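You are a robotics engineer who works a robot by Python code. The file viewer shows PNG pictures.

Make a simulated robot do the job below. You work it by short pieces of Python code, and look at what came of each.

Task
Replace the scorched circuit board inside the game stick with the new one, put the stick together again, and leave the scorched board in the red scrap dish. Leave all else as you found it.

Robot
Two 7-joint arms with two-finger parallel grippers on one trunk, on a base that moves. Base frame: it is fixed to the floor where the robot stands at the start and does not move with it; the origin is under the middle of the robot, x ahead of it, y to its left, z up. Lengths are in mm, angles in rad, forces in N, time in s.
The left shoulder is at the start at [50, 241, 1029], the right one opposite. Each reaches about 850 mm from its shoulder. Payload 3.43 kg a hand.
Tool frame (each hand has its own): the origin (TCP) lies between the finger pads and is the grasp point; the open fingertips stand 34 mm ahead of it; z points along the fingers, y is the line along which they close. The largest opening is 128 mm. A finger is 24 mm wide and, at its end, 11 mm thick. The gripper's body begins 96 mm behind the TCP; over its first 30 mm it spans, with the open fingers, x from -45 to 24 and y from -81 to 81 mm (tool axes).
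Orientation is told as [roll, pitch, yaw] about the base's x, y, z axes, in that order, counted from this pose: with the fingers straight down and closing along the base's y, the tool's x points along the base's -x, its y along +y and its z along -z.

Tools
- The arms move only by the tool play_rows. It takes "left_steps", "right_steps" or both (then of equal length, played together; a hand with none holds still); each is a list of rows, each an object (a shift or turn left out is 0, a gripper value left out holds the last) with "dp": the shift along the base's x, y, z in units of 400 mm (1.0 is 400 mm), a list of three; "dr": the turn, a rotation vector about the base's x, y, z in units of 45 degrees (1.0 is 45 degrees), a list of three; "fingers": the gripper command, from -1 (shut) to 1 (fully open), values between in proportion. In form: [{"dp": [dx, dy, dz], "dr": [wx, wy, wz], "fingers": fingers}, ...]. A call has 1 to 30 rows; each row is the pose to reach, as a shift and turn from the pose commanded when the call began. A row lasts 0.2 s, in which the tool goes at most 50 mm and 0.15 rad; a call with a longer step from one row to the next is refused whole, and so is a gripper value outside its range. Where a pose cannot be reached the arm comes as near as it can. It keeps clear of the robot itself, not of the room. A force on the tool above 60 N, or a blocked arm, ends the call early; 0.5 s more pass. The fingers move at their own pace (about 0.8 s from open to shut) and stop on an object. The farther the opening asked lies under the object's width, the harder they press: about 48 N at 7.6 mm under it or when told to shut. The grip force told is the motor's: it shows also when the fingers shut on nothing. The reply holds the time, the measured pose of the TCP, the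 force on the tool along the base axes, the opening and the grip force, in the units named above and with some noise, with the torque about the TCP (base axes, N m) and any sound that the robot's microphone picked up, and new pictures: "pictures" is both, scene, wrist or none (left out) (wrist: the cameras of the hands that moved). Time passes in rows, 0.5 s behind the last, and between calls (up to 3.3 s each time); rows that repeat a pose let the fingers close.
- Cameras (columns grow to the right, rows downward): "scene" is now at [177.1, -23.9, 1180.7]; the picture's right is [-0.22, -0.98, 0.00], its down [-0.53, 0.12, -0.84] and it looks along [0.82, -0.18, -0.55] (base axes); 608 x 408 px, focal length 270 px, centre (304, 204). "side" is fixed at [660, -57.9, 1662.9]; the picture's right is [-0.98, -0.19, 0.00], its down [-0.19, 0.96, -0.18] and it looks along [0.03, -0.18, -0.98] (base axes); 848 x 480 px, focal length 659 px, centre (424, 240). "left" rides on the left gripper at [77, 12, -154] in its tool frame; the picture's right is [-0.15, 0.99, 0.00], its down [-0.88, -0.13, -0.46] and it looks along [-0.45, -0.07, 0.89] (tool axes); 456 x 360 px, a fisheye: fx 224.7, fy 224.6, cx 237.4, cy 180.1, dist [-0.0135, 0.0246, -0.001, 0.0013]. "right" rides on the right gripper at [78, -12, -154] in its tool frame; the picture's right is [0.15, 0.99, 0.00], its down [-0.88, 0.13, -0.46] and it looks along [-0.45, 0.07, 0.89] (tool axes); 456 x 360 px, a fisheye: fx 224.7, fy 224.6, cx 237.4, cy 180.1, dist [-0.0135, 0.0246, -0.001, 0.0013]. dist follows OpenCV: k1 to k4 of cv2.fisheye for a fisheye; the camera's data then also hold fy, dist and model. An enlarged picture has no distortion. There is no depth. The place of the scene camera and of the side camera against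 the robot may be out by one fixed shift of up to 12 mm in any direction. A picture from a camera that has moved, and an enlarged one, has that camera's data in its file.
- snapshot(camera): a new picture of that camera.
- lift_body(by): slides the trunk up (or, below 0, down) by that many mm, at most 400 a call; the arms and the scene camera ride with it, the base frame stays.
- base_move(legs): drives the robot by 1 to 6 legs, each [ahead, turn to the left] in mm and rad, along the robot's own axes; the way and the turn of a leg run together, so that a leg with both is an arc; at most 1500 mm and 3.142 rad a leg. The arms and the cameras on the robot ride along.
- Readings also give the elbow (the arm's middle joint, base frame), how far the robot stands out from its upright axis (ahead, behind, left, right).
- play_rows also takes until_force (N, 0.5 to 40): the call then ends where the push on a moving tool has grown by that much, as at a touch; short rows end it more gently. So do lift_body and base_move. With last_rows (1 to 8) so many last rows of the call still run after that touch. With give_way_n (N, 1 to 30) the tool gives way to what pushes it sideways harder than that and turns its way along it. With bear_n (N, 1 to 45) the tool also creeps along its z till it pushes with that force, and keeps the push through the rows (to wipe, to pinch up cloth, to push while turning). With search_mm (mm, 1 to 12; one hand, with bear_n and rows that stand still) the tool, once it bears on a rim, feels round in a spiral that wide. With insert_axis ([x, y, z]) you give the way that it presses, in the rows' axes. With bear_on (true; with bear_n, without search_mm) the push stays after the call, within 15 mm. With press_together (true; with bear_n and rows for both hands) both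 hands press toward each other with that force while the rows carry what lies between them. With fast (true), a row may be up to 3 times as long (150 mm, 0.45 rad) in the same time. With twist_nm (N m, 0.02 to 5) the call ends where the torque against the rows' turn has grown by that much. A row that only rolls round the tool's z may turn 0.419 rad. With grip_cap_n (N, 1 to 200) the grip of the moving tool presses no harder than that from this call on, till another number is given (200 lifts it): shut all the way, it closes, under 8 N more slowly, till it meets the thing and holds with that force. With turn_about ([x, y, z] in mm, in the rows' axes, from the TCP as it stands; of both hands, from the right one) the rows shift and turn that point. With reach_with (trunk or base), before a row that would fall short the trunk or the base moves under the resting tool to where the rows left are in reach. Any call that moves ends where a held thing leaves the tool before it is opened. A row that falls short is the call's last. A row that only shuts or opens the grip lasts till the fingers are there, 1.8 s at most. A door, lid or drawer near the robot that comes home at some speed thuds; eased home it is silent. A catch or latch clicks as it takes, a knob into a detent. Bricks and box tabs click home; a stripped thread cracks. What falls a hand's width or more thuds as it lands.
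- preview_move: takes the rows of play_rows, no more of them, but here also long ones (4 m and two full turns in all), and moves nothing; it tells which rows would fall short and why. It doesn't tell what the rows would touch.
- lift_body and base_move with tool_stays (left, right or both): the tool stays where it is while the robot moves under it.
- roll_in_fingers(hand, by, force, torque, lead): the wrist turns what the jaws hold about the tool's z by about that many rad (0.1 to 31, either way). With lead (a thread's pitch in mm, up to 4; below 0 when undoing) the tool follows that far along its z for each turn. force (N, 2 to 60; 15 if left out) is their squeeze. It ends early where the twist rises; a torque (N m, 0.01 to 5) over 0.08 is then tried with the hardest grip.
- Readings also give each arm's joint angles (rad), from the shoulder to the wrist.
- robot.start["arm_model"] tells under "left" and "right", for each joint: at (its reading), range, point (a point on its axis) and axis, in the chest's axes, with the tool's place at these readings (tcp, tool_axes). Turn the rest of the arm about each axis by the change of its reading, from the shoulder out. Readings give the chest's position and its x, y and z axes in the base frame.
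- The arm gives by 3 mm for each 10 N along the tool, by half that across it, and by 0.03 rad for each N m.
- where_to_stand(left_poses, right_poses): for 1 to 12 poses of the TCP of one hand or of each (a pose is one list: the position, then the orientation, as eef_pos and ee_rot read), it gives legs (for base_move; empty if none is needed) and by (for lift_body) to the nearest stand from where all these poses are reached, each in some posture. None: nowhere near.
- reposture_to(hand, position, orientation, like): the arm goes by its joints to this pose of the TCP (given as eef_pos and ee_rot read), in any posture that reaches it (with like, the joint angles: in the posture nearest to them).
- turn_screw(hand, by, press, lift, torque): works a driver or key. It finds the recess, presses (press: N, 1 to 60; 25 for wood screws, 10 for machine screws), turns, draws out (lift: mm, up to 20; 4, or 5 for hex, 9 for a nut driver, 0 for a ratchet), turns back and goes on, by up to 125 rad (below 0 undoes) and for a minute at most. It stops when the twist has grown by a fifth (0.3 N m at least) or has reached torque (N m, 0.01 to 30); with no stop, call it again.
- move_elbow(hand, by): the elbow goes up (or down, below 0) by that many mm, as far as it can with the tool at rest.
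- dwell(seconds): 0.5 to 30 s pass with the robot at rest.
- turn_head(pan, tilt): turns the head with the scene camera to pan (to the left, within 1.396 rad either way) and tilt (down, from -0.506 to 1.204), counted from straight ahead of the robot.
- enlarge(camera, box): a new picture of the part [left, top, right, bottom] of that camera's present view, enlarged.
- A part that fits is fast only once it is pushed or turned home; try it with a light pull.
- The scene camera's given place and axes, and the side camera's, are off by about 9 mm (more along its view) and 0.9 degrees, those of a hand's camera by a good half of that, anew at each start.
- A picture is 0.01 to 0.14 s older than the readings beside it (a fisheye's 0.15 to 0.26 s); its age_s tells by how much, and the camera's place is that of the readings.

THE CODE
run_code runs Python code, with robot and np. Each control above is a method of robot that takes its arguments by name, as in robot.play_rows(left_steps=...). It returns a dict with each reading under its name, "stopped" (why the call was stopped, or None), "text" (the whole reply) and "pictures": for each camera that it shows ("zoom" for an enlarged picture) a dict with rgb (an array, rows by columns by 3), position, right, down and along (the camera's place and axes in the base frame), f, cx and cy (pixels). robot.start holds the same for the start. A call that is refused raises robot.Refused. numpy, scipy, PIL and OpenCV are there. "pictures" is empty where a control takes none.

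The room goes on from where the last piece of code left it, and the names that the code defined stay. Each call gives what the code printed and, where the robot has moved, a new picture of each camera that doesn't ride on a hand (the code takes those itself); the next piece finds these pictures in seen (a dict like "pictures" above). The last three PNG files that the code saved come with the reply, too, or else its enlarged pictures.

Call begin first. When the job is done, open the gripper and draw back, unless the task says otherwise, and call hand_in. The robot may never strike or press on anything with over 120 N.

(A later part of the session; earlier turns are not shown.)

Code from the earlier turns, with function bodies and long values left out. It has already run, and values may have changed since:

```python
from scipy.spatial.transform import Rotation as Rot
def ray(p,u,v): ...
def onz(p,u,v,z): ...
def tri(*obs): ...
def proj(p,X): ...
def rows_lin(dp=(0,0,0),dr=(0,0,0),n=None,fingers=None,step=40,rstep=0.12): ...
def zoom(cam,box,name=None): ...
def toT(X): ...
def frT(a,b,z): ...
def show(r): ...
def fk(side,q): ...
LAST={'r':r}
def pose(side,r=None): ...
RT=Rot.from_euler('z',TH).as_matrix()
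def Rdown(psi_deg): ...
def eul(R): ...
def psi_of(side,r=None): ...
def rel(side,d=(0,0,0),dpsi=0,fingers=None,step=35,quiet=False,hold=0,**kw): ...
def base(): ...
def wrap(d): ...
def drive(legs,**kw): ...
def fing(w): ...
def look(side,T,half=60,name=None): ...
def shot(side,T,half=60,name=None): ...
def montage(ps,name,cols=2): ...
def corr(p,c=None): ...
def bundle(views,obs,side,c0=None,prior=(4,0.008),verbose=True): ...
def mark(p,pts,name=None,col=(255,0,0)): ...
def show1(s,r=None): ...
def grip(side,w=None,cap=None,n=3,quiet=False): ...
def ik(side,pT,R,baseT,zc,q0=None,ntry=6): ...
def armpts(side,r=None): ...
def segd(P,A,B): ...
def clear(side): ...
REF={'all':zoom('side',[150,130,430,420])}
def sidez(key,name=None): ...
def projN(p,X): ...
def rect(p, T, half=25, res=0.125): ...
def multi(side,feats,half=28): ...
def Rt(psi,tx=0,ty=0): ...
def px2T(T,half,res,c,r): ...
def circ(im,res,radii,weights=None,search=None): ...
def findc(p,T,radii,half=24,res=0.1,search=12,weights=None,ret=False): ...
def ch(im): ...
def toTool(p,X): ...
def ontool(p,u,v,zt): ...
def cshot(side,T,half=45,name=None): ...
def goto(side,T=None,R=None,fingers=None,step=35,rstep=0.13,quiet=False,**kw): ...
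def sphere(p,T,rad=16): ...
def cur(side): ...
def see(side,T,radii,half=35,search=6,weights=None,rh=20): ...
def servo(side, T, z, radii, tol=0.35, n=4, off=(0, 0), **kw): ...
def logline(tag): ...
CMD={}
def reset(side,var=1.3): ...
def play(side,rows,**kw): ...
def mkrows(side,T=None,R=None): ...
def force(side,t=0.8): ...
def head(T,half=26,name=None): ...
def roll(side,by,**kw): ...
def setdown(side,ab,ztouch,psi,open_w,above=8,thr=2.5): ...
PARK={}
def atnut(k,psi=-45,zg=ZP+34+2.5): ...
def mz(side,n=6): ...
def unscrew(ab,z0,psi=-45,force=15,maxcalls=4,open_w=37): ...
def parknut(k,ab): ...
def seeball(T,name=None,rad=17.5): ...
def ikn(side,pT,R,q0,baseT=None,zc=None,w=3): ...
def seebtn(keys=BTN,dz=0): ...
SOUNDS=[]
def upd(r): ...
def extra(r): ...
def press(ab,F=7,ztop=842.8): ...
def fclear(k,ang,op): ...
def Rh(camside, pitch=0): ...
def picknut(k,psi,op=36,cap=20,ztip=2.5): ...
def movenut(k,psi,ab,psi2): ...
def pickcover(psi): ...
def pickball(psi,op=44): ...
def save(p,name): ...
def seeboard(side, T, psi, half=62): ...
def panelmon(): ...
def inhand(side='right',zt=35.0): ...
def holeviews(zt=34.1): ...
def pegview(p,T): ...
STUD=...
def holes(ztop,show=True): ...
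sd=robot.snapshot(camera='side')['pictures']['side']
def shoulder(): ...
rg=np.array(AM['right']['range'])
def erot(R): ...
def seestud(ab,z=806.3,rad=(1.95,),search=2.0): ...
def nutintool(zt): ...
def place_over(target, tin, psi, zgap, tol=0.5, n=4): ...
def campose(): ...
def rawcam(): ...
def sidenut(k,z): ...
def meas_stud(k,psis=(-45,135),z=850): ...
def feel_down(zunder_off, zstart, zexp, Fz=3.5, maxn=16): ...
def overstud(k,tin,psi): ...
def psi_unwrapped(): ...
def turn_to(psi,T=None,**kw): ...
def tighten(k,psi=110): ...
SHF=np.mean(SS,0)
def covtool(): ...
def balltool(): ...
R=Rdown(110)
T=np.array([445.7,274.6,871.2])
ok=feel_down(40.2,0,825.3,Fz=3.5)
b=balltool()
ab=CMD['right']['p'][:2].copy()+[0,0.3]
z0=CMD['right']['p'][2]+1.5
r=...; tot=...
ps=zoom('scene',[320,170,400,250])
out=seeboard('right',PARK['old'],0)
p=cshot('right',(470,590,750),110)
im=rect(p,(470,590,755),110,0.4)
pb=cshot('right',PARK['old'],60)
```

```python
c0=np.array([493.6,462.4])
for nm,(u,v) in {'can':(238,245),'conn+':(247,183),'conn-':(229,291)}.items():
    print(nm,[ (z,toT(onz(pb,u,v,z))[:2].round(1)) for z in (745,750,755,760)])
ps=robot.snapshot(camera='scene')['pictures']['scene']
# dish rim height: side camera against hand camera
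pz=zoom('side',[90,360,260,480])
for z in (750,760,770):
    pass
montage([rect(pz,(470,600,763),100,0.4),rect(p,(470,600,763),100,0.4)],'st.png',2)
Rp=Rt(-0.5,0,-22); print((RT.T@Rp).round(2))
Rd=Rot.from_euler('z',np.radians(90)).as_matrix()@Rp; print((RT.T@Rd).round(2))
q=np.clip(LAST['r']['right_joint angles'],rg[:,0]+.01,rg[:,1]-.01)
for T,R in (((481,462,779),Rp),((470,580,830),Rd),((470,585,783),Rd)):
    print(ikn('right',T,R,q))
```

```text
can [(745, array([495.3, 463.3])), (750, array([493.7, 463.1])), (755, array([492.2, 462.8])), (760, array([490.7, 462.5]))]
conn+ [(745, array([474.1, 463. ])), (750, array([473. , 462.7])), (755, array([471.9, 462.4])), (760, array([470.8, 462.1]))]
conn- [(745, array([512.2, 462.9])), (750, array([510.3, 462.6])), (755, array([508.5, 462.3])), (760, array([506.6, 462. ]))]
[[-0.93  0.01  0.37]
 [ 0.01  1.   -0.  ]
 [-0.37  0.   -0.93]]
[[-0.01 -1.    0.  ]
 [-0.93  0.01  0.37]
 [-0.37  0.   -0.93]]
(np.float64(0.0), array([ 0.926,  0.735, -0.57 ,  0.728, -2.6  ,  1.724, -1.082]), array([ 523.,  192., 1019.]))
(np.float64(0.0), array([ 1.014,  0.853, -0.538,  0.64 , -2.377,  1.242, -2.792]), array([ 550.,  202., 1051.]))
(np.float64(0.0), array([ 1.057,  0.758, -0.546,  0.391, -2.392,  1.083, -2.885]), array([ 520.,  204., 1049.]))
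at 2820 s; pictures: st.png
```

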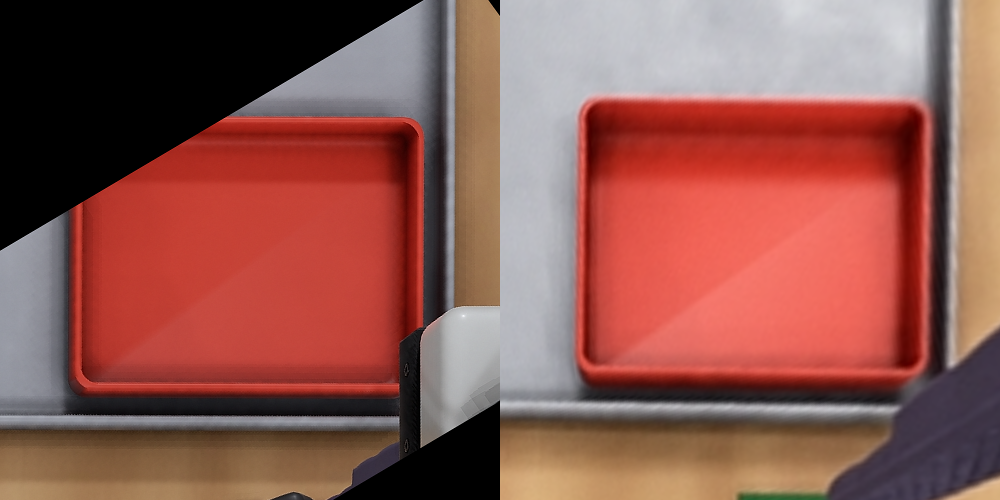

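```python
r=upd(robot.move_elbow(hand='right',by=70)); reset('right'); clear('right')
tip=np.array([494.3,462.5,747.3]); zt=RT.T@Rp[:,2]; TP_=tip-34*zt; print(TP_)
goto('right',TP_+[0,0,60],Rp,step=12,rstep=0.08); clear('right')
goto('right',TP_+[0,0,14],Rp,step=8,quiet=True)
c_,ang,pp,_=seeboard('right',(493.3,462.7,741.6),0)
p1=cshot('right',(493.5,462.5,750),50)
r=rel('right',(0,0,-16.5),step=1.5,until_force=2.5); print(CMD['right']['p'])
p2=cshot('right',(493.5,462.5,750),50); clear('right')
montage([np.asarray(p1['rgb']),np.asarray(p2['rgb'])],'st.png',2)
```

```text
right axis distance to sheet: upper 359.0 fore 282.0 hand 272.0 elbow [ 628.  194. 1125.] q [1.433, 1.197, -1.566, 0.993, -1.546, 1.438, -1.031]
[481.563 462.5   778.824]
right T [481.2 462.  840.4] rp [-0.005, -0.386] psi -0.4 F [ 0.5 -0.  -0.6] M [-0.01 -0.03  0.01] w 45.7 g 0.0  
right axis distance to sheet: upper 330.0 fore 176.0 hand 176.0 elbow [ 548.  215. 1117.] q [1.454, 0.93, -1.691, 0.826, -1.78, 1.606, -0.911]
board middle [493.9 462.8 741.6] psi -1.2 pitch 62.2 in tool [ 7.4 -0.7 52.2]
right T [482.2 464.2 775.7] rp [0.002, -0.386] psi -0.4 F [0.6 0.6 1.7] M [-0.04 -0.03 -0.01] w 46.0 g 0.2  
[481.603 463.17  776.083]
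right axis distance to sheet: upper 315.0 fore 172.0 hand 172.0 elbow [ 530.  213. 1087.] q [1.321, 0.86, -1.689, 0.703, -1.761, 1.471, -0.927]
at 2829 s; pictures: scene, side, st.png
```

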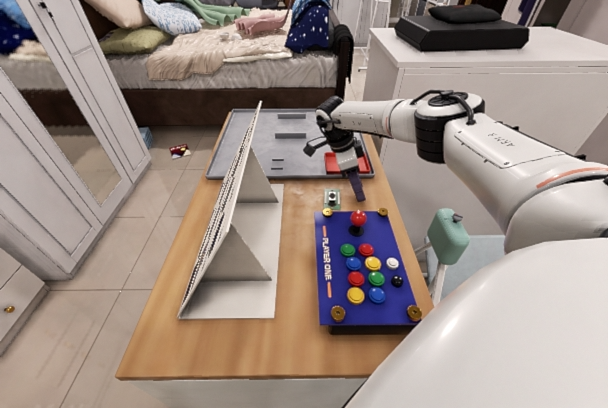

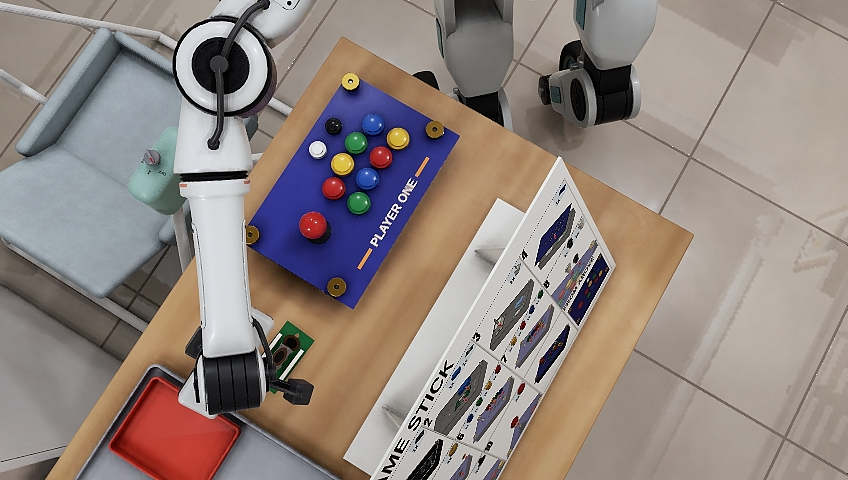

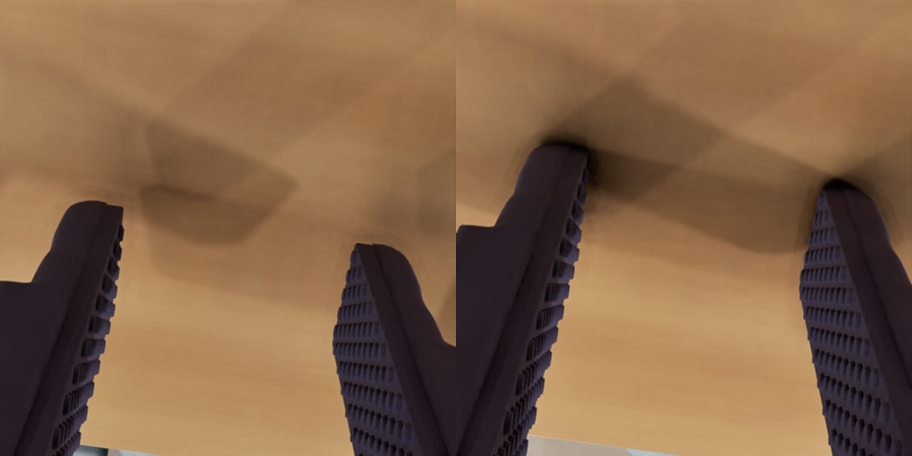

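```python
rel('right',(0,0,20),step=4,quiet=True); rel('right',(0,0,65),step=12,quiet=True)
goto('right',(495,455,880),Rdown(0),step=12,rstep=0.08); clear('right')
print(SOUNDS[-3:], LAST['r']['stops so far'])
pz=zoom('side',[200,290,370,400]); im=rect(pz,(440,455,742),90,0.3)
ph=cshot('right',(420,455,742),90); im2=rect(ph,(440,455,742),90,0.3)
montage([im,im2],'st.png',2)
```

```text
right T [495.3 454.2 880.6] rp [0.004, -0.003] psi 0.0 F [ 0.9 -0.2 -0.1] M [ 0.01 -0.01  0.01] w 46.0 g 0.1  
right axis distance to sheet: upper 362.0 fore 292.0 hand 273.0 elbow [ 637.  190. 1133.] q [1.482, 1.234, -1.534, 1.058, -1.578, 1.513, -1.009]
[(1228.3, 'heard: snap'), (1260.7, 'heard: pop'), (2545.2, 'heard: snap')] 1
at 2834 s; pictures: scene, side, st.png
```

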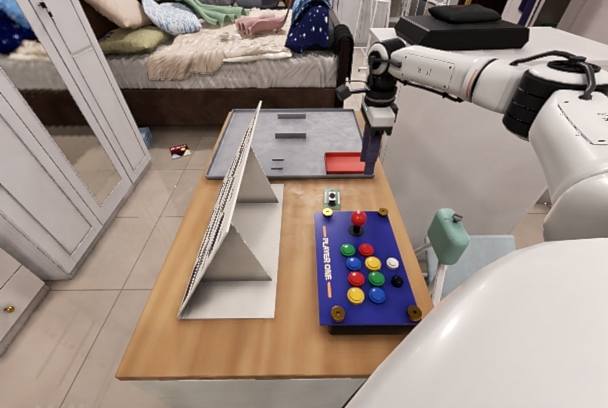

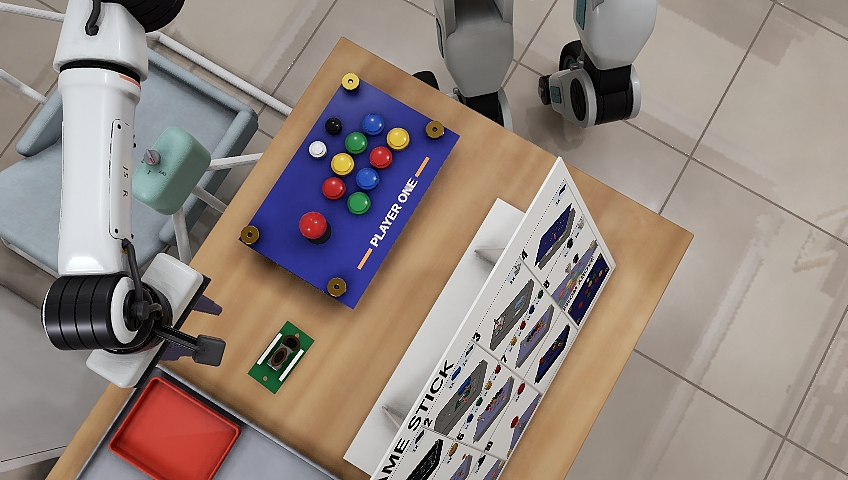

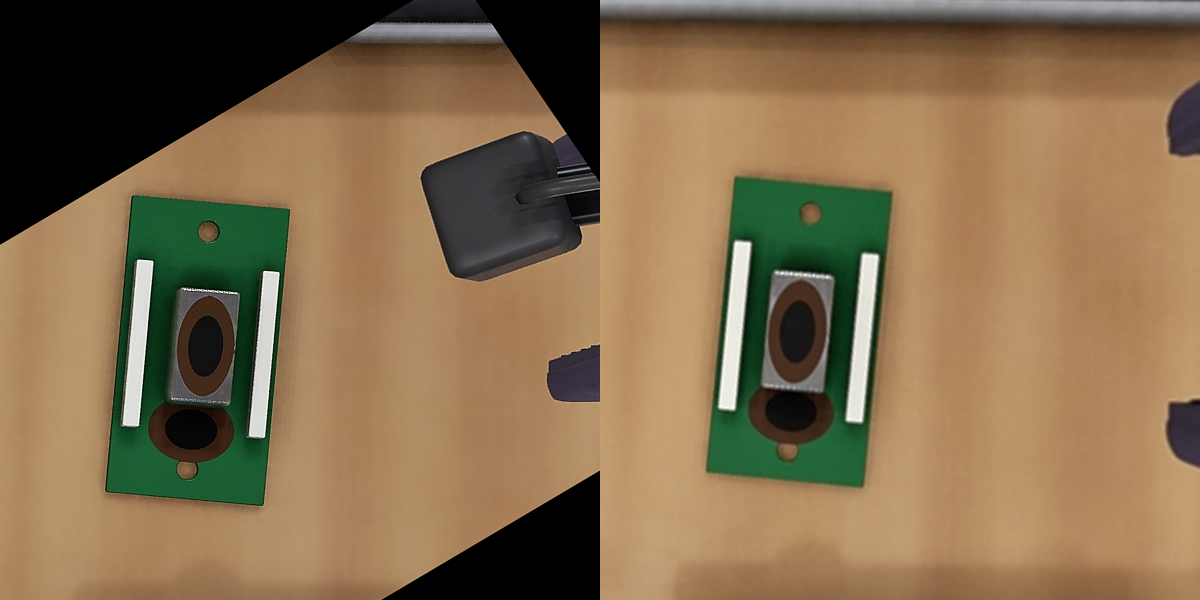

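```python
def Rz(d): return Rot.from_euler('z',np.radians(d)).as_matrix()
goto('right',(412,445,865),Rdown(-5),step=15,quiet=True)
c_,ang,pp,ims=seeboard('right',(409.7,445.3,741.6),-5)
Rp=Rz(ang)@Rt(0,0,22); zt=RT.T@Rp[:,2]; u=np.array([np.cos(np.radians(ang)),np.sin(np.radians(ang)),0])
tip=np.array([c_[0],c_[1],747.3])-1.0*u; TP_=tip-34*zt; print(TP_,zt)
goto('right',TP_+[0,0,60],Rp,step=12,rstep=0.08); clear('right')
goto('right',TP_+[0,0,16],Rp,step=8,quiet=True)
c2,ang2,pp,ims=seeboard('right',c_,ang)
p1=cshot('right',(*c_[:2],750),55)
montage([np.asarray(p1['rgb'])]+ims,'st.png',3)
```

```text
board middle [410.5 445.3 741.6] psi -5.6 pitch 72.2 in tool [  4.4  -0.3 123.1]
[422.16  444.183 778.824] [-0.373  0.037 -0.927]
right T [422.5 445.1 840. ] rp [0.005, 0.385] psi -5.4 F [ 0.2 -0.2 -0.5] M [-0.01 -0.01  0.  ] w 46.0 g 0.1  
right axis distance to sheet: upper 364.0 fore 292.0 hand 251.0 elbow [ 657.  179. 1113.] q [1.248, 1.293, -1.422, 1.145, -1.262, 1.154, -0.988]
board middle [408.7 443.1 741.6] psi -11.3 pitch 67.7 in tool [-8.  -3.5 53.6]
at 2840 s; pictures: scene, side, st.png
```

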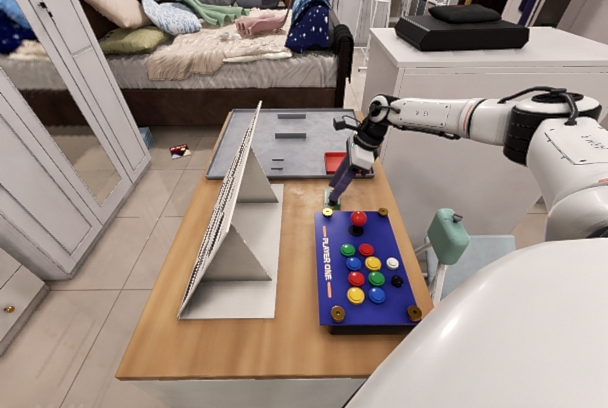

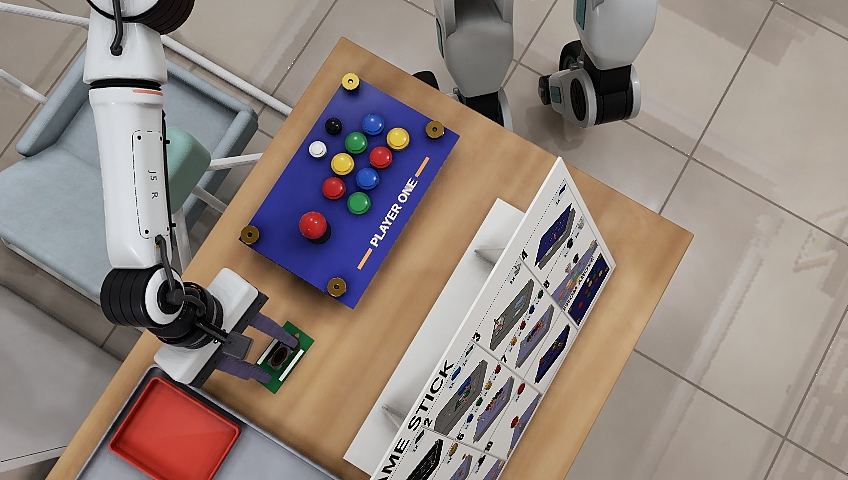

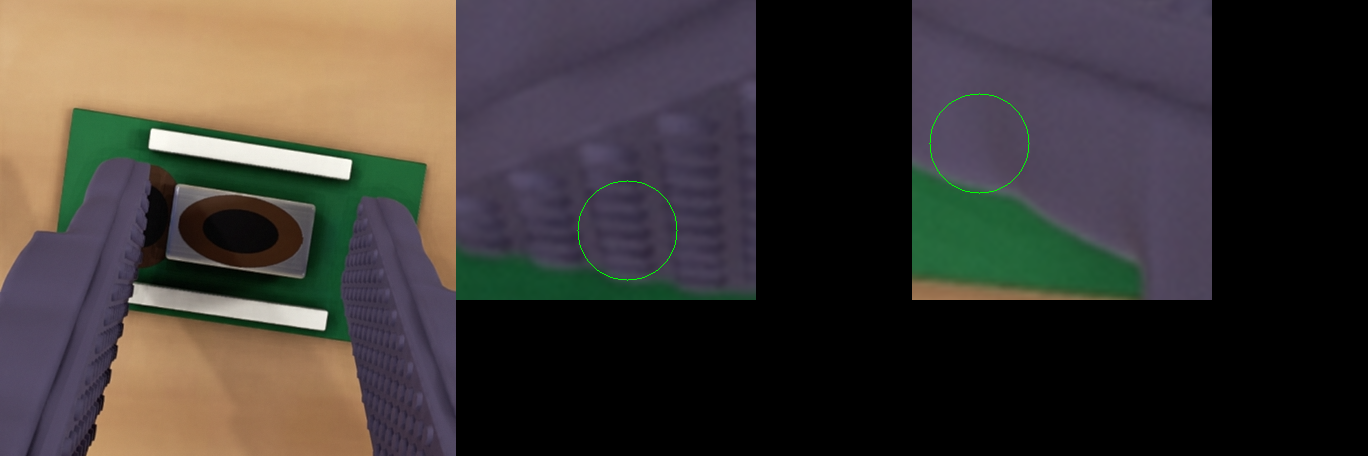

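```python
r=rel('right',(0,0,-18.5),step=1.5,until_force=2.5); print(CMD['right']['p'],force('right'))
rel('right',(0,0,1.0),hold=1,quiet=True)
grip('right',None,7,quiet=True); grip('right',None,22); zg=CMD['right']['p'].copy(); print(zg,force('right'))
p1=cshot('right',(*c_[:2],750),55)
rel('right',(0,0,15),step=3,quiet=True); rel('right',(0,0,25),step=8)
p2=cshot('right',(*c_[:2],790),55); p3=zoom('scene',[300,160,380,220])
montage([np.asarray(p1['rgb']),np.asarray(p2['rgb']),np.asarray(p3['rgb'])],'st.png',2)
```

```text
right T [421.2 445.2 777.9] rp [-0.001, 0.386] psi -5.5 F [-0.9 -0.   1.7] M [ 0.05 -0.02 -0.01] w 46.0 g 0.1  
[421.991 444.407 776.426] (array([-1.2,  0.6,  1.1]), array([ 0.06,  0.01, -0.02]))
right T [422.  443.2 778.2] rp [-0.003, 0.383] psi -5.4 F [0.2 0.3 0.3] M [-0.    0.03  0.02] w 32.9 g 21.4  
[421.989 444.268 777.499] (array([-0.3, -0. ,  0.2]), array([-0.032, -0.001,  0.02 ]))
right T [421.5 443.  817.4] rp [-0.002, 0.383] psi -5.5 F [-0.4  0.4 -0.1] M [-0.02 -0.03  0.01] w 32.9 g 21.7
at 2852 s; pictures: scene, side, st.png
```

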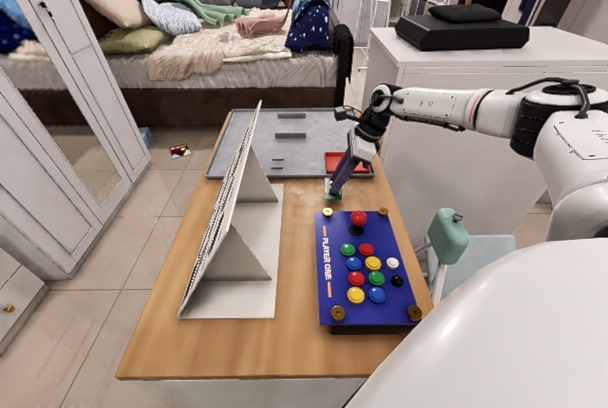

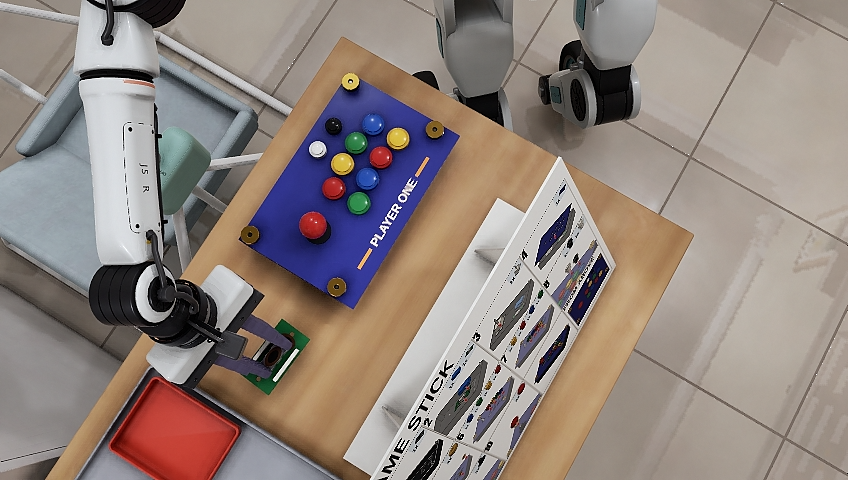

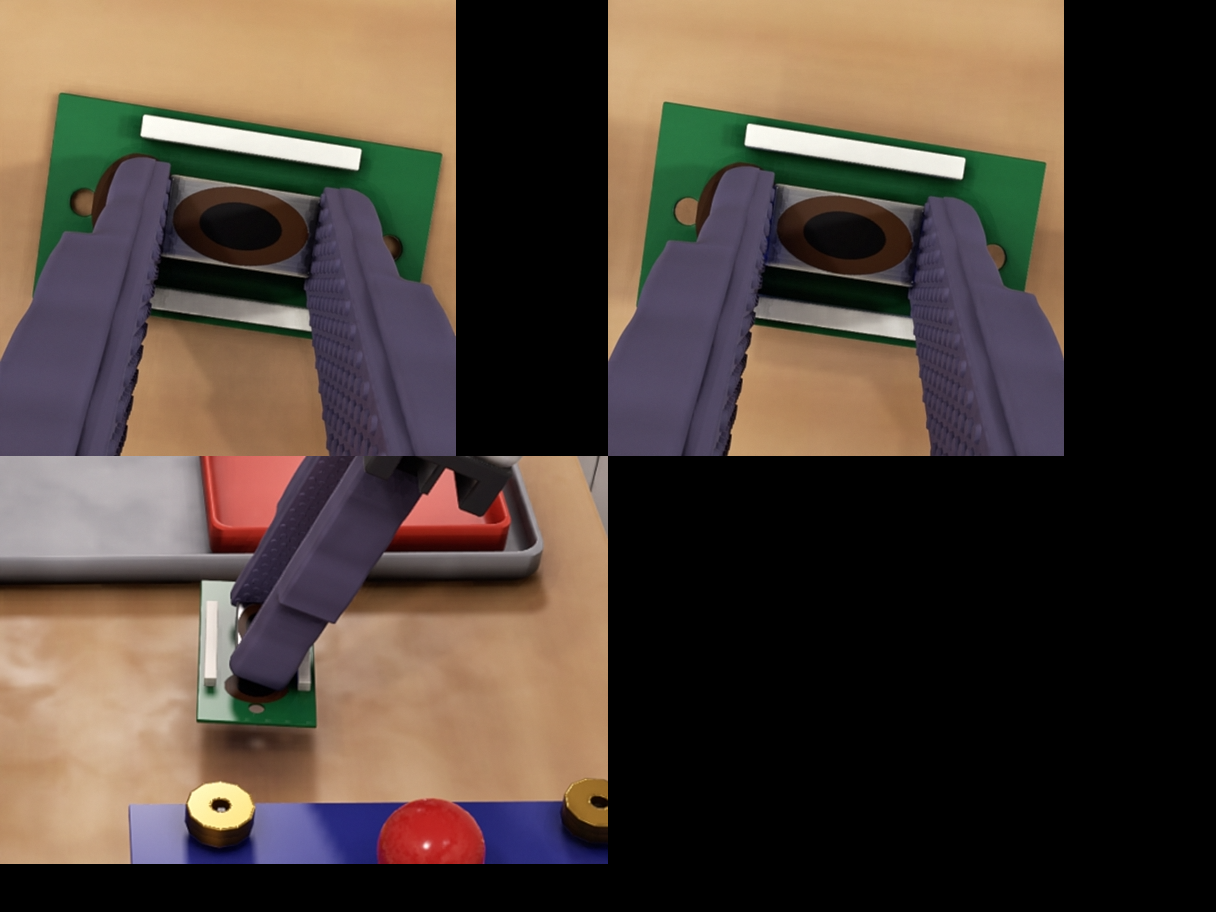

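```python
Rd=Rz(-90)@Rt(0,0,22)
goto('right',(440,460,850),CMD['right']['R'],step=12,quiet=True)
goto('right',(465,490,850),Rd,step=12,rstep=0.09); clear('right')
dp,dr=mkrows('right',(471,582,785),Rd); print(robot.preview_move(right_steps=rows_lin(dp,dr,step=15))['text'])
goto('right',(471,582,830),Rd,step=10); clear('right')
p1=cshot('right',(471,597,760),100); pz=zoom('side',[90,360,260,480])
montage([rect(p1,(470,600,768),100,0.4),rect(pz,(470,600,768),100,0.4)],'st.png',2)
```

```text
right T [464.7 489.9 851.2] rp [-0.002, 0.386] psi -90.2 F [-0.5 -0.2 -1. ] M [-0.    0.01  0.04] w 32.9 g 21.6  
right axis distance to sheet: upper 367.0 fore 250.0 hand 243.0 elbow [ 659.  177. 1123.] q [1.288, 1.302, -1.461, 1.349, -1.908, 1.133, 0.881]
every row is in reach
right T [470.6 584.  829.3] rp [-0.002, 0.387] psi -90.3 F [-0.6  0.2 -0.3] M [ 0.03 -0.01 -0.01] w 32.9 g 21.5  
right axis distance to sheet: upper 332.0 fore 250.0 hand 248.0 elbow [ 556.  210. 1098.] q [1.295, 0.942, -1.401, 0.576, -1.766, 1.047, 0.417]
at 2860 s; pictures: scene, side, st.png
```

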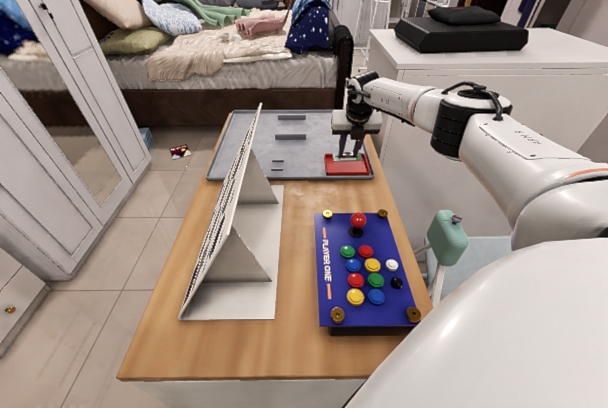

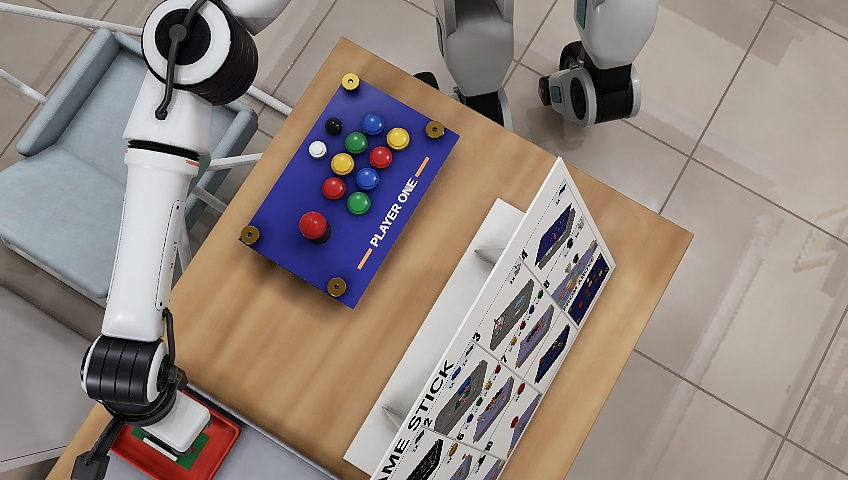

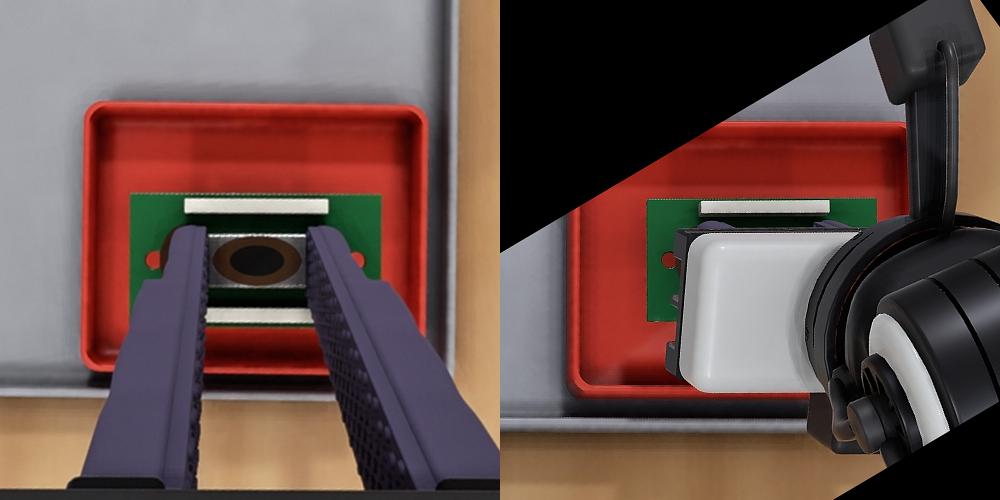

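```python
r=goto('right',(471.5,585,797),Rd,step=4,until_force=3); assert not r['stopped']
r=rel('right',(0,0,-20),step=1,until_force=2.5); f,m=force('right'); print(CMD['right']['p'],f)
if r['stopped'] and CMD['right']['p'][2]<790:
    for i in range(3):
        if f[2]>1.5: break
        rel('right',(0,0,-0.8),hold=1,quiet=True); f,m=force('right'); print(CMD['right']['p'],f)
    grip('right',46); rel('right',(0,-4,20),step=3,quiet=True); rel('right',(0,-12,50),step=10)
p1=cshot('right',(471,600,750),100)
montage([rect(p1,(470,600,750),100,0.4)],'st.png',1); clear('right')
```

```text
right T [473.  586.1 795.6] rp [-0.002, 0.387] psi -90.3 F [ 0.2 -0.2  0. ] M [ 0.02 -0.   -0.01] w 32.9 g 20.9  
right T [471.3 587.1 786.9] rp [-0.002, 0.387] psi -90.3 F [-0.7  0.6 -0.1] M [-0.01  0.03  0.03] w 32.9 g 21.7 STOP:stopped in row 13 (right hand): the force on the tool changed by as much as was asked; the commanded pose now  
[471.602 585.277 786.9  ] [ 0.3 -0.1 -0.1]
[471.602 585.277 786.1  ] [-0.2  0.8  2.1]
right T [468.7 584.9 786.1] rp [-0.002, 0.388] psi -90.3 F [-0.4  0.1  1.7] M [-0.   -0.05  0.03] w 46.2 g 0.0  
right T [473.2 568.5 855.8] rp [-0.002, 0.388] psi -90.3 F [0.5 1.5 0.4] M [-0.03  0.01 -0.01] w 46.2 g 0.1  
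right axis distance to sheet: upper 349.0 fore 259.0 hand 251.0 elbow [ 591.  204. 1112.] q [1.328, 1.063, -1.405, 0.805, -1.813, 1.114, 0.532]
at 2872 s; pictures: scene, side, st.png
```

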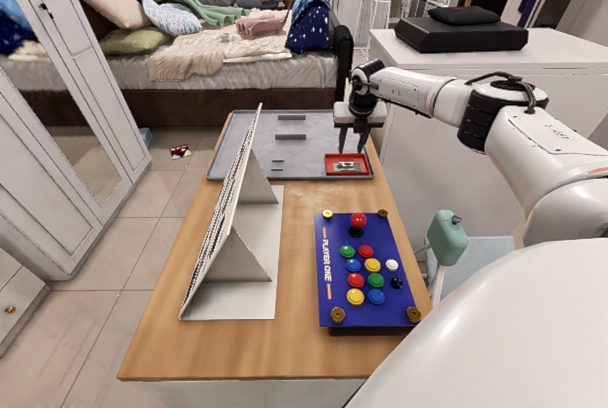

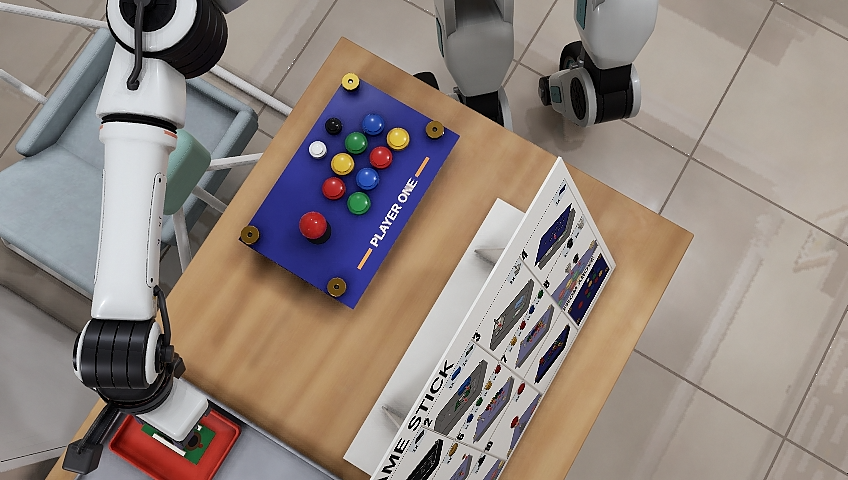

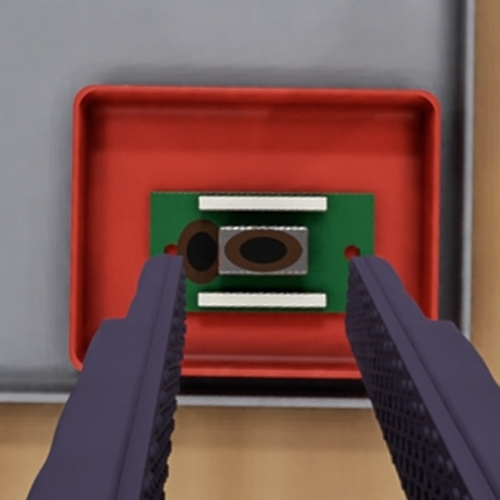

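```python
goto('right',(470,480,930),Rdown(-90),step=15,rstep=0.08,quiet=True)
turn_to(0,(440,330,980)); turn_to(100,(420,240,1000)); clear('right')
print(REF.keys())
ORIG={}
for k,ab in {'n1':(517,217),'n2':(382,218),'n3':(383.4,468),'n4':(518.4,467.5)}.items():
    X,s,im=findc(REF[k],(*ab,808.3),(11.9,3.4),half=20,search=7); ORIG[k]=X; print(k,X,round(s,2))
r=drive([(0,-23)]); reset('left'); reset('right'); print(base(),shoulder()); clear('right')
r=upd(robot.turn_head(pan=-0.35,tilt=0.75))
def nutsnow(guess):
    out={};ims=[]
    for k in guess:
        T=np.array([*guess[k][:2],808.3]); u,v=proj(sd,frT(*T)); ps=zoom('side',[u-71,v-40,u+71,v+40])
        X,s,im=findc(ps,T,(11.9,3.4),half=22,res=0.1,search=8); out[k]=X; ims.append(im); print(k,X,round(s,2),'orig minus now',(ORIG[k]-X)[:2].round(1))
    return out,ims
NOW,ims=nutsnow({'n'+k[1]:STUD[k] for k in STUD})
montage(ims,'st.png',2)
```

```text
right axis distance to sheet: upper 369.0 fore 299.0 hand 197.0 elbow [ 696.  154. 1151.] q [1.463, 1.45, -1.159, 2.039, -1.445, 1.843, -1.977]
dict_keys(['all', 'n1', 'n2', 'n3', 'n4', 'ball'])
n1 [516.65 216.55 808.3 ] 1.55
n2 [381.35 217.05 808.3 ] 1.54
n3 [382.25 467.55 808.3 ] 1.59
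n4 [517.65 467.05 808.3 ] 1.53
t 2883.5 stop None | base T [ 365. -296.] head 109.7 chest z 1148.8
  left T [ -43.   -15.2 1001.1] rot [0.0, 0.0, 0.742] F [0.7, -0.3, 0.2] M [0.02, 0.0, 0.01] w 20.1 g 0.0
  right T [620.2 178.1 999.4] rot [0.003, -0.003, 1.011] F [0.3, 0.7, -0.2] M [-0.03, 0.0, -0.03] w 46.2 g 0.0

(np.float64(364.61958588497725), np.float64(-295.9932559857872), np.float64(109.69814851261775)) [ 574.663 -167.687]
right axis distance to sheet: upper 458.0 fore 458.0 hand 399.0 elbow [ 843.   -9. 1151.] q [1.461, 1.452, -1.157, 2.037, -1.443, 1.843, -1.976]
n1 [517.851  69.788 808.3  ] 1.59 orig minus now [ -1.2 146.8]
n2 [382.686  70.408 808.3  ] 1.65 orig minus now [ -1.3 146.6]
n4 [519.055 320.234 808.3  ] 1.53 orig minus now [ -1.4 146.8]
n3 [383.685 320.801 808.3  ] 1.6 orig minus now [ -1.4 146.7]
at 2885 s; pictures: scene, side, st.png
```

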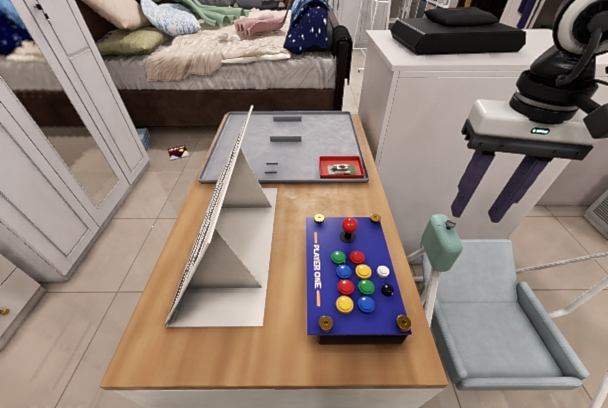

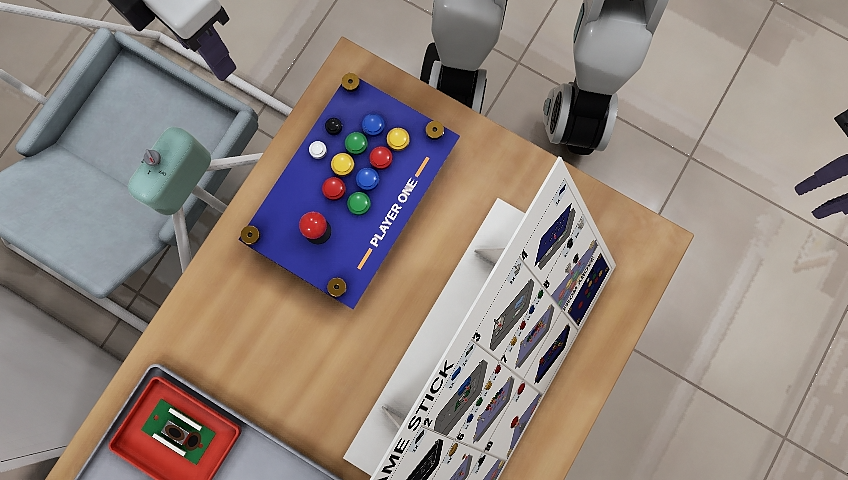

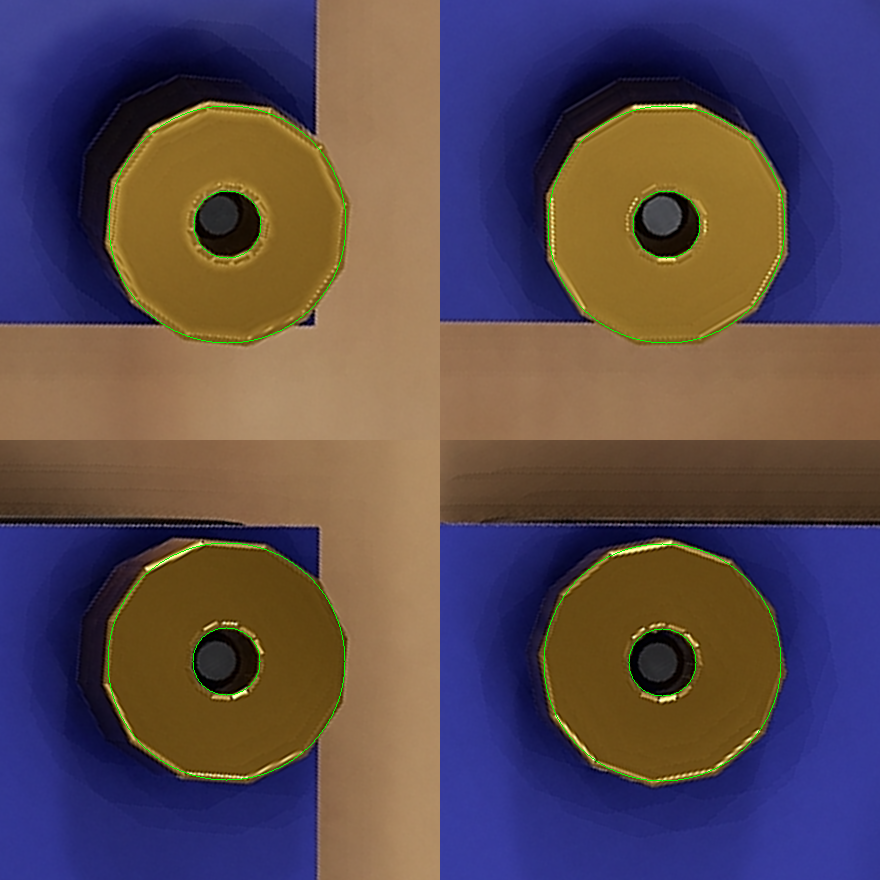

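```python
goto('right',(500,130,930),Rdown(90),fingers=fing(80),step=20,quiet=True); clear('right')
goto('right',(447.5,36,885),Rdown(89.8),step=15); clear('right')
p1=cshot('right',(447,58,796),85); im=rect(p1,(447,58,796.3),90,0.4)
r=goto('right',(447.5,36,818),Rdown(89.8),step=6,until_force=4); clear('right')
if not r['stopped']:
    r=rel('right',(0,18,0),step=1.5,until_force=3); print(CMD['right']['p'])
p2=cshot('right',(447,58,796),85)
montage([im,np.asarray(p2['rgb'])],'st.png',2)
```

```text
right axis distance to sheet: upper 458.0 fore 318.0 hand 278.0 elbow [ 788.   59. 1122.] q [1.335, 1.162, -1.236, 2.234, -1.571, 1.726, -1.742]
right T [448.8  36.2 882.3] rp [0.004, -0.001] psi 89.7 F [-1.8  1.1 -0.4] M [ 0.    0.   -0.01] w 80.0 g 0.1  
right axis distance to sheet: upper 457.0 fore 258.0 hand 235.0 elbow [ 744.   89. 1089.] q [1.218, 0.97, -1.353, 2.477, -1.754, 1.674, -1.321]
right T [448.9  34.7 817.6] rp [0.004, 0.001] psi 89.7 F [-0.7 -0.2  0.3] M [ 0.02 -0.02  0.02] w 80.0 g 0.0  
right axis distance to sheet: upper 455.0 fore 239.0 hand 235.0 elbow [ 746.   81. 1063.] q [1.122, 0.97, -1.499, 2.421, -1.963, 1.557, -1.354]
right T [448.5  45.7 817.7] rp [0.005, 0.0] psi 89.8 F [ 0.3 -1.5 -0.2] M [ 0.04 -0.04 -0.02] w 80.0 g 0.2 STOP:stopped in row 9 (right hand): the force on the tool changed by as much as was asked; the commanded pose now l 
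[447.987  45.666 817.856]
at 2895 s; pictures: scene, side, st.png
```

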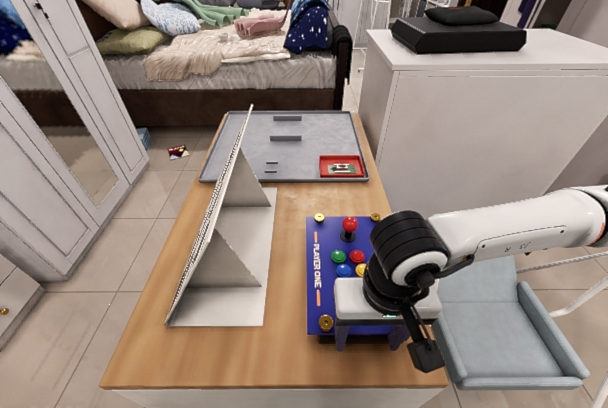

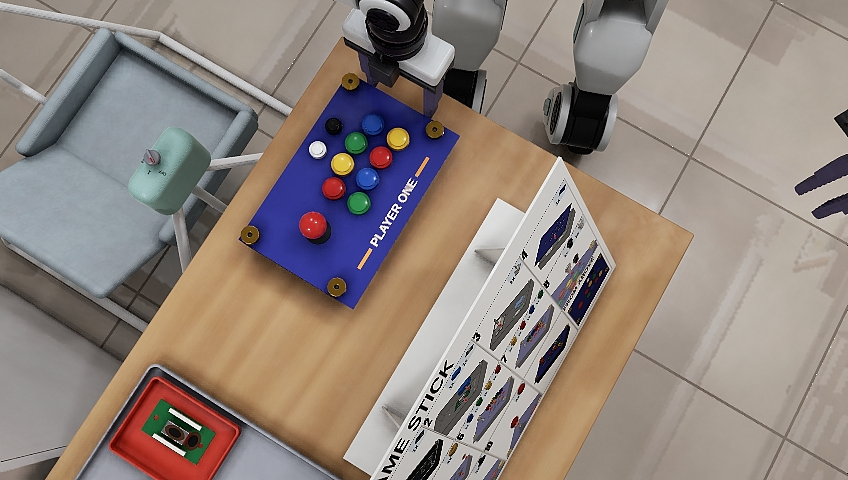

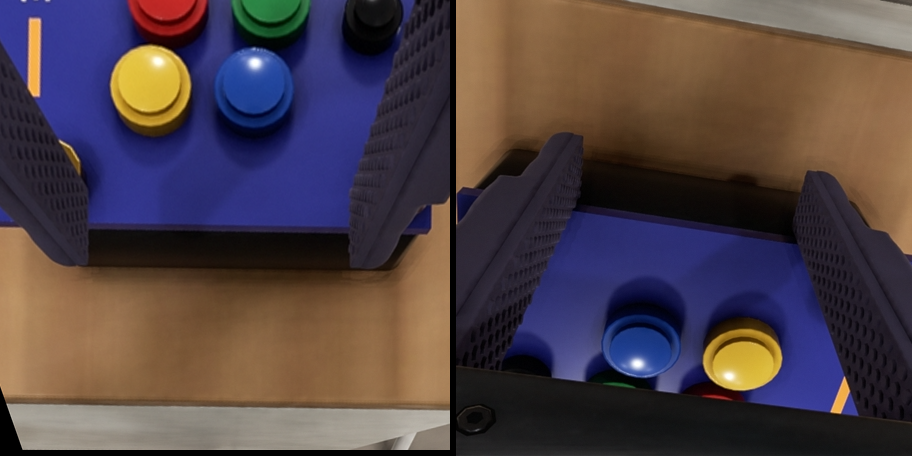

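```python
b0=CMD['right']['p'][1]
for d in (40,50,45):
    r=rel('right',(-0.4,d,0),step=3,until_force=25); print(force('right'))
    if r['stopped']: break
    db=CMD['right']['p'][1]-b0-3
    try:
        cur_,ims=nutsnow({k:NOW[k]+[0,db,0] for k in ('n3','n4')})
    except Exception as e: print(e)
```

```text
right T [447.9  80.2 816.9] rp [0.002, 0.019] psi 89.8 F [  1.8 -11.7   3.2] M [-0.24 -0.01 -0.3 ] w 80.4 g 1.0  
(array([  1.2, -10.8,  -0.2]), array([-0.224, -0.026, -0.2  ]))
n3 [381.135 352.451 808.3  ] 1.65 orig minus now [  1.1 115.1]
n4 [516.405 352.884 808.3  ] 1.59 orig minus now [  1.2 114.2]
right T [446.3 129.  817.4] rp [0.002, 0.022] psi 89.9 F [  0.8 -11.3   0. ] M [-0.27 -0.23 -0.15] w 79.9 g 0.3  
(array([ -0.1, -11.2,   0. ]), array([-0.244, -0.001, -0.06 ]))
n3 [379.035 401.851 808.3  ] 1.65 orig minus now [ 3.2 65.7]
n4 [514.405 402.884 808.3  ] 1.61 orig minus now [ 3.2 64.2]
right T [445.  171.7 817. ] rp [-0.001, 0.022] psi 89.9 F [  1.  -14.9   1. ] M [-0.37 -0.08 -0.11] w 80.0 g 0.4  
(array([  0.5, -14.7,   1. ]), array([-0.338, -0.034, -0.14 ]))
n3 [379.435 446.051 808.3  ] 0.39 orig minus now [ 2.8 21.5]
n4 [514.105 445.984 808.3  ] 0.88 orig minus now [ 3.5 21.1]
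at 2908 s; pictures: scene, side, 2305_zoom.png, 2308_zoom.png, 2309_zoom.png
```

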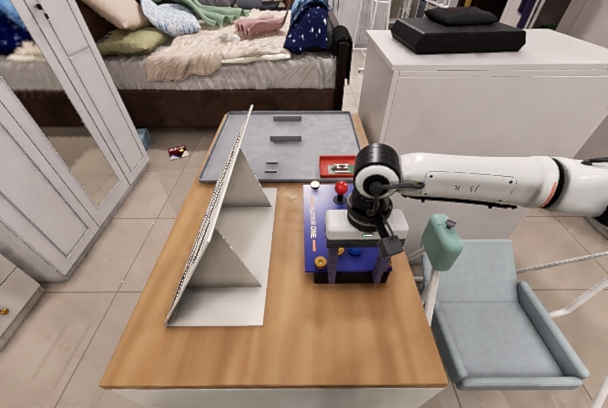

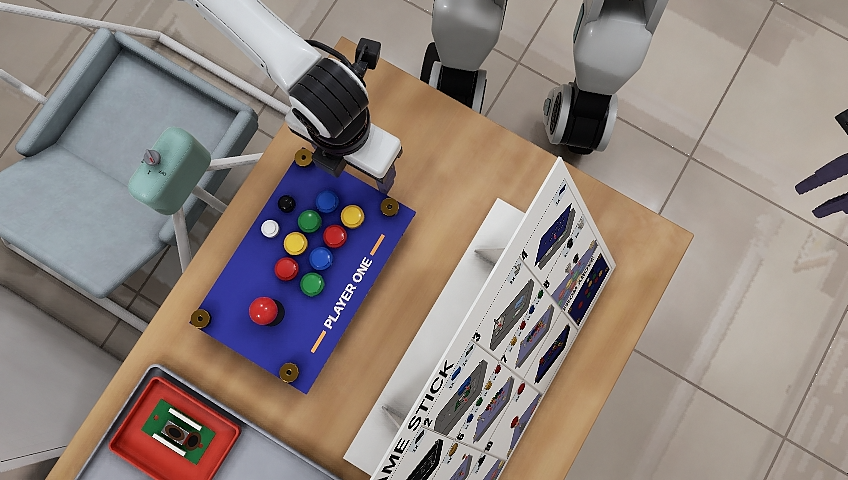

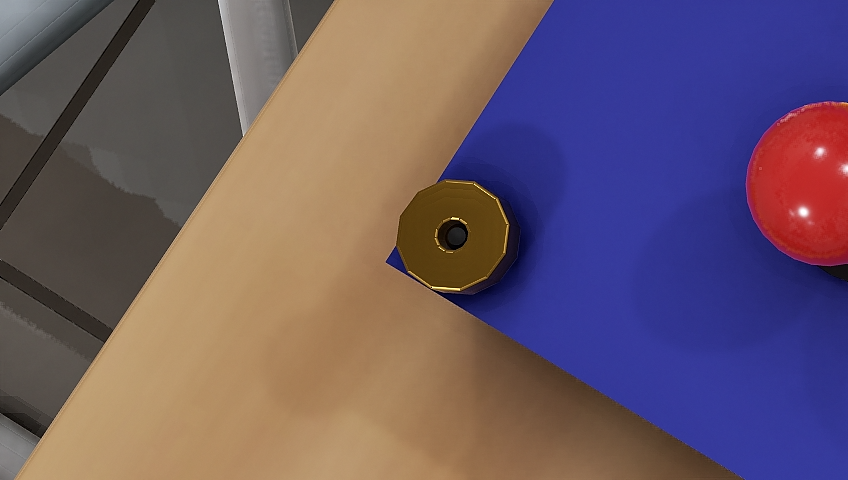

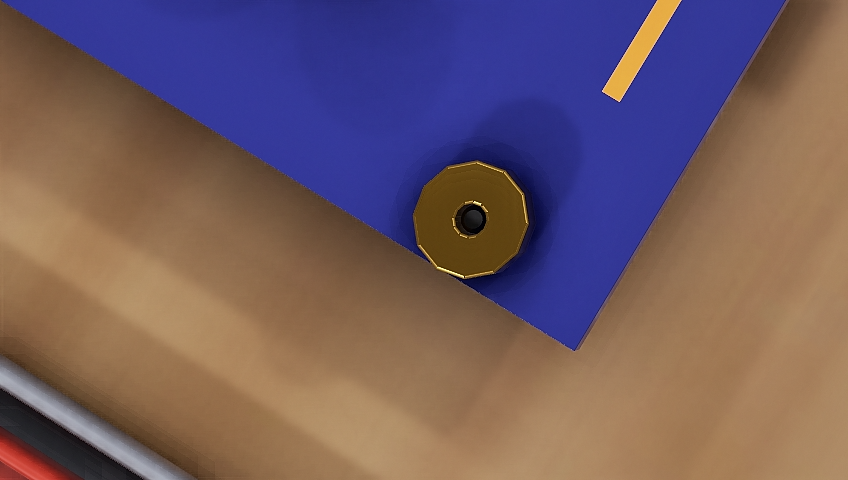

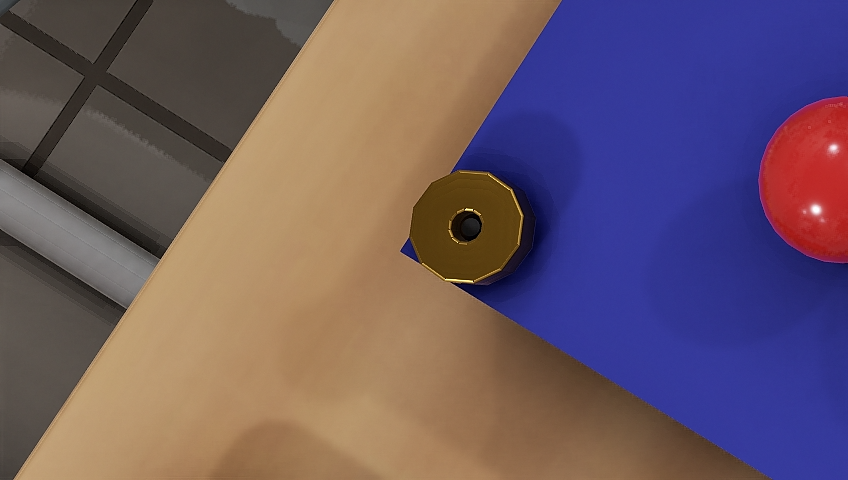

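```python
cur_,ims=nutsnow({k:ORIG[k]+[-3,-22,0] for k in ('n3','n4')})
d=np.mean([(ORIG[k]-cur_[k])[:2] for k in cur_],0)
r=rel('right',(min(d[0],4),d[1]-0.5,0),step=2,until_force=20); print(force('right'))
rel('right',(0,-14,0),step=3,quiet=True); rel('right',(0,-5,70),step=10,quiet=True)
goto('right',(600,130,1010),Rdown(90),step=20); clear('right')
cur_,ims=nutsnow({k:ORIG[k] for k in ORIG})
now=zoom('side',[130,130,450,430]) if False else None
a=rect(REF['all'],(440,345,800),170,0.6)
u0,v0=proj(sd,frT(440,345,800)); pn=zoom('side',[u0-260,v0-160,u0+260,min(v0+160,480)])
montage([a,rect(pn,(440,345,800),170,0.6)],'st.png',2)
```

```text
n3 [378.1 444.3 808.3] 1.66 orig minus now [ 4.1 23.2]
n4 [513.4 445.3 808.3] 1.61 orig minus now [ 4.2 21.8]
right T [448.8 193.2 818.3] rp [0.002, 0.021] psi 90.2 F [ -3.9 -14.9  -0.2] M [-0.34 -0.07 -0.02] w 79.9 g 0.5  
(array([ -3.5, -14.6,  -0.3]), array([-0.302, -0.075, -0.04 ]))
right T [ 599.3  129.3 1010.6] rp [0.001, -0.004] psi 89.9 F [-0.   0.1  0.7] M [-0.02  0.   -0.02] w 79.9 g 0.1  
right axis distance to sheet: upper 456.0 fore 445.0 hand 377.0 elbow [ 846.  -13. 1152.] q [1.477, 1.473, -1.094, 2.211, -1.346, 1.878, -2.025]
n1 [516.9 216.5 808.3] 1.63 orig minus now [-0.2  0.1]
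n2 [381.8 214.9 808.3] 1.65 orig minus now [-0.4  2.2]
n3 [378.8 465.2 808.3] 1.65 orig minus now [3.4 2.4]
n4 [514.1 467.  808.3] 1.61 orig minus now [3.5 0.1]
at 2918 s; pictures: scene, side, st.png
```

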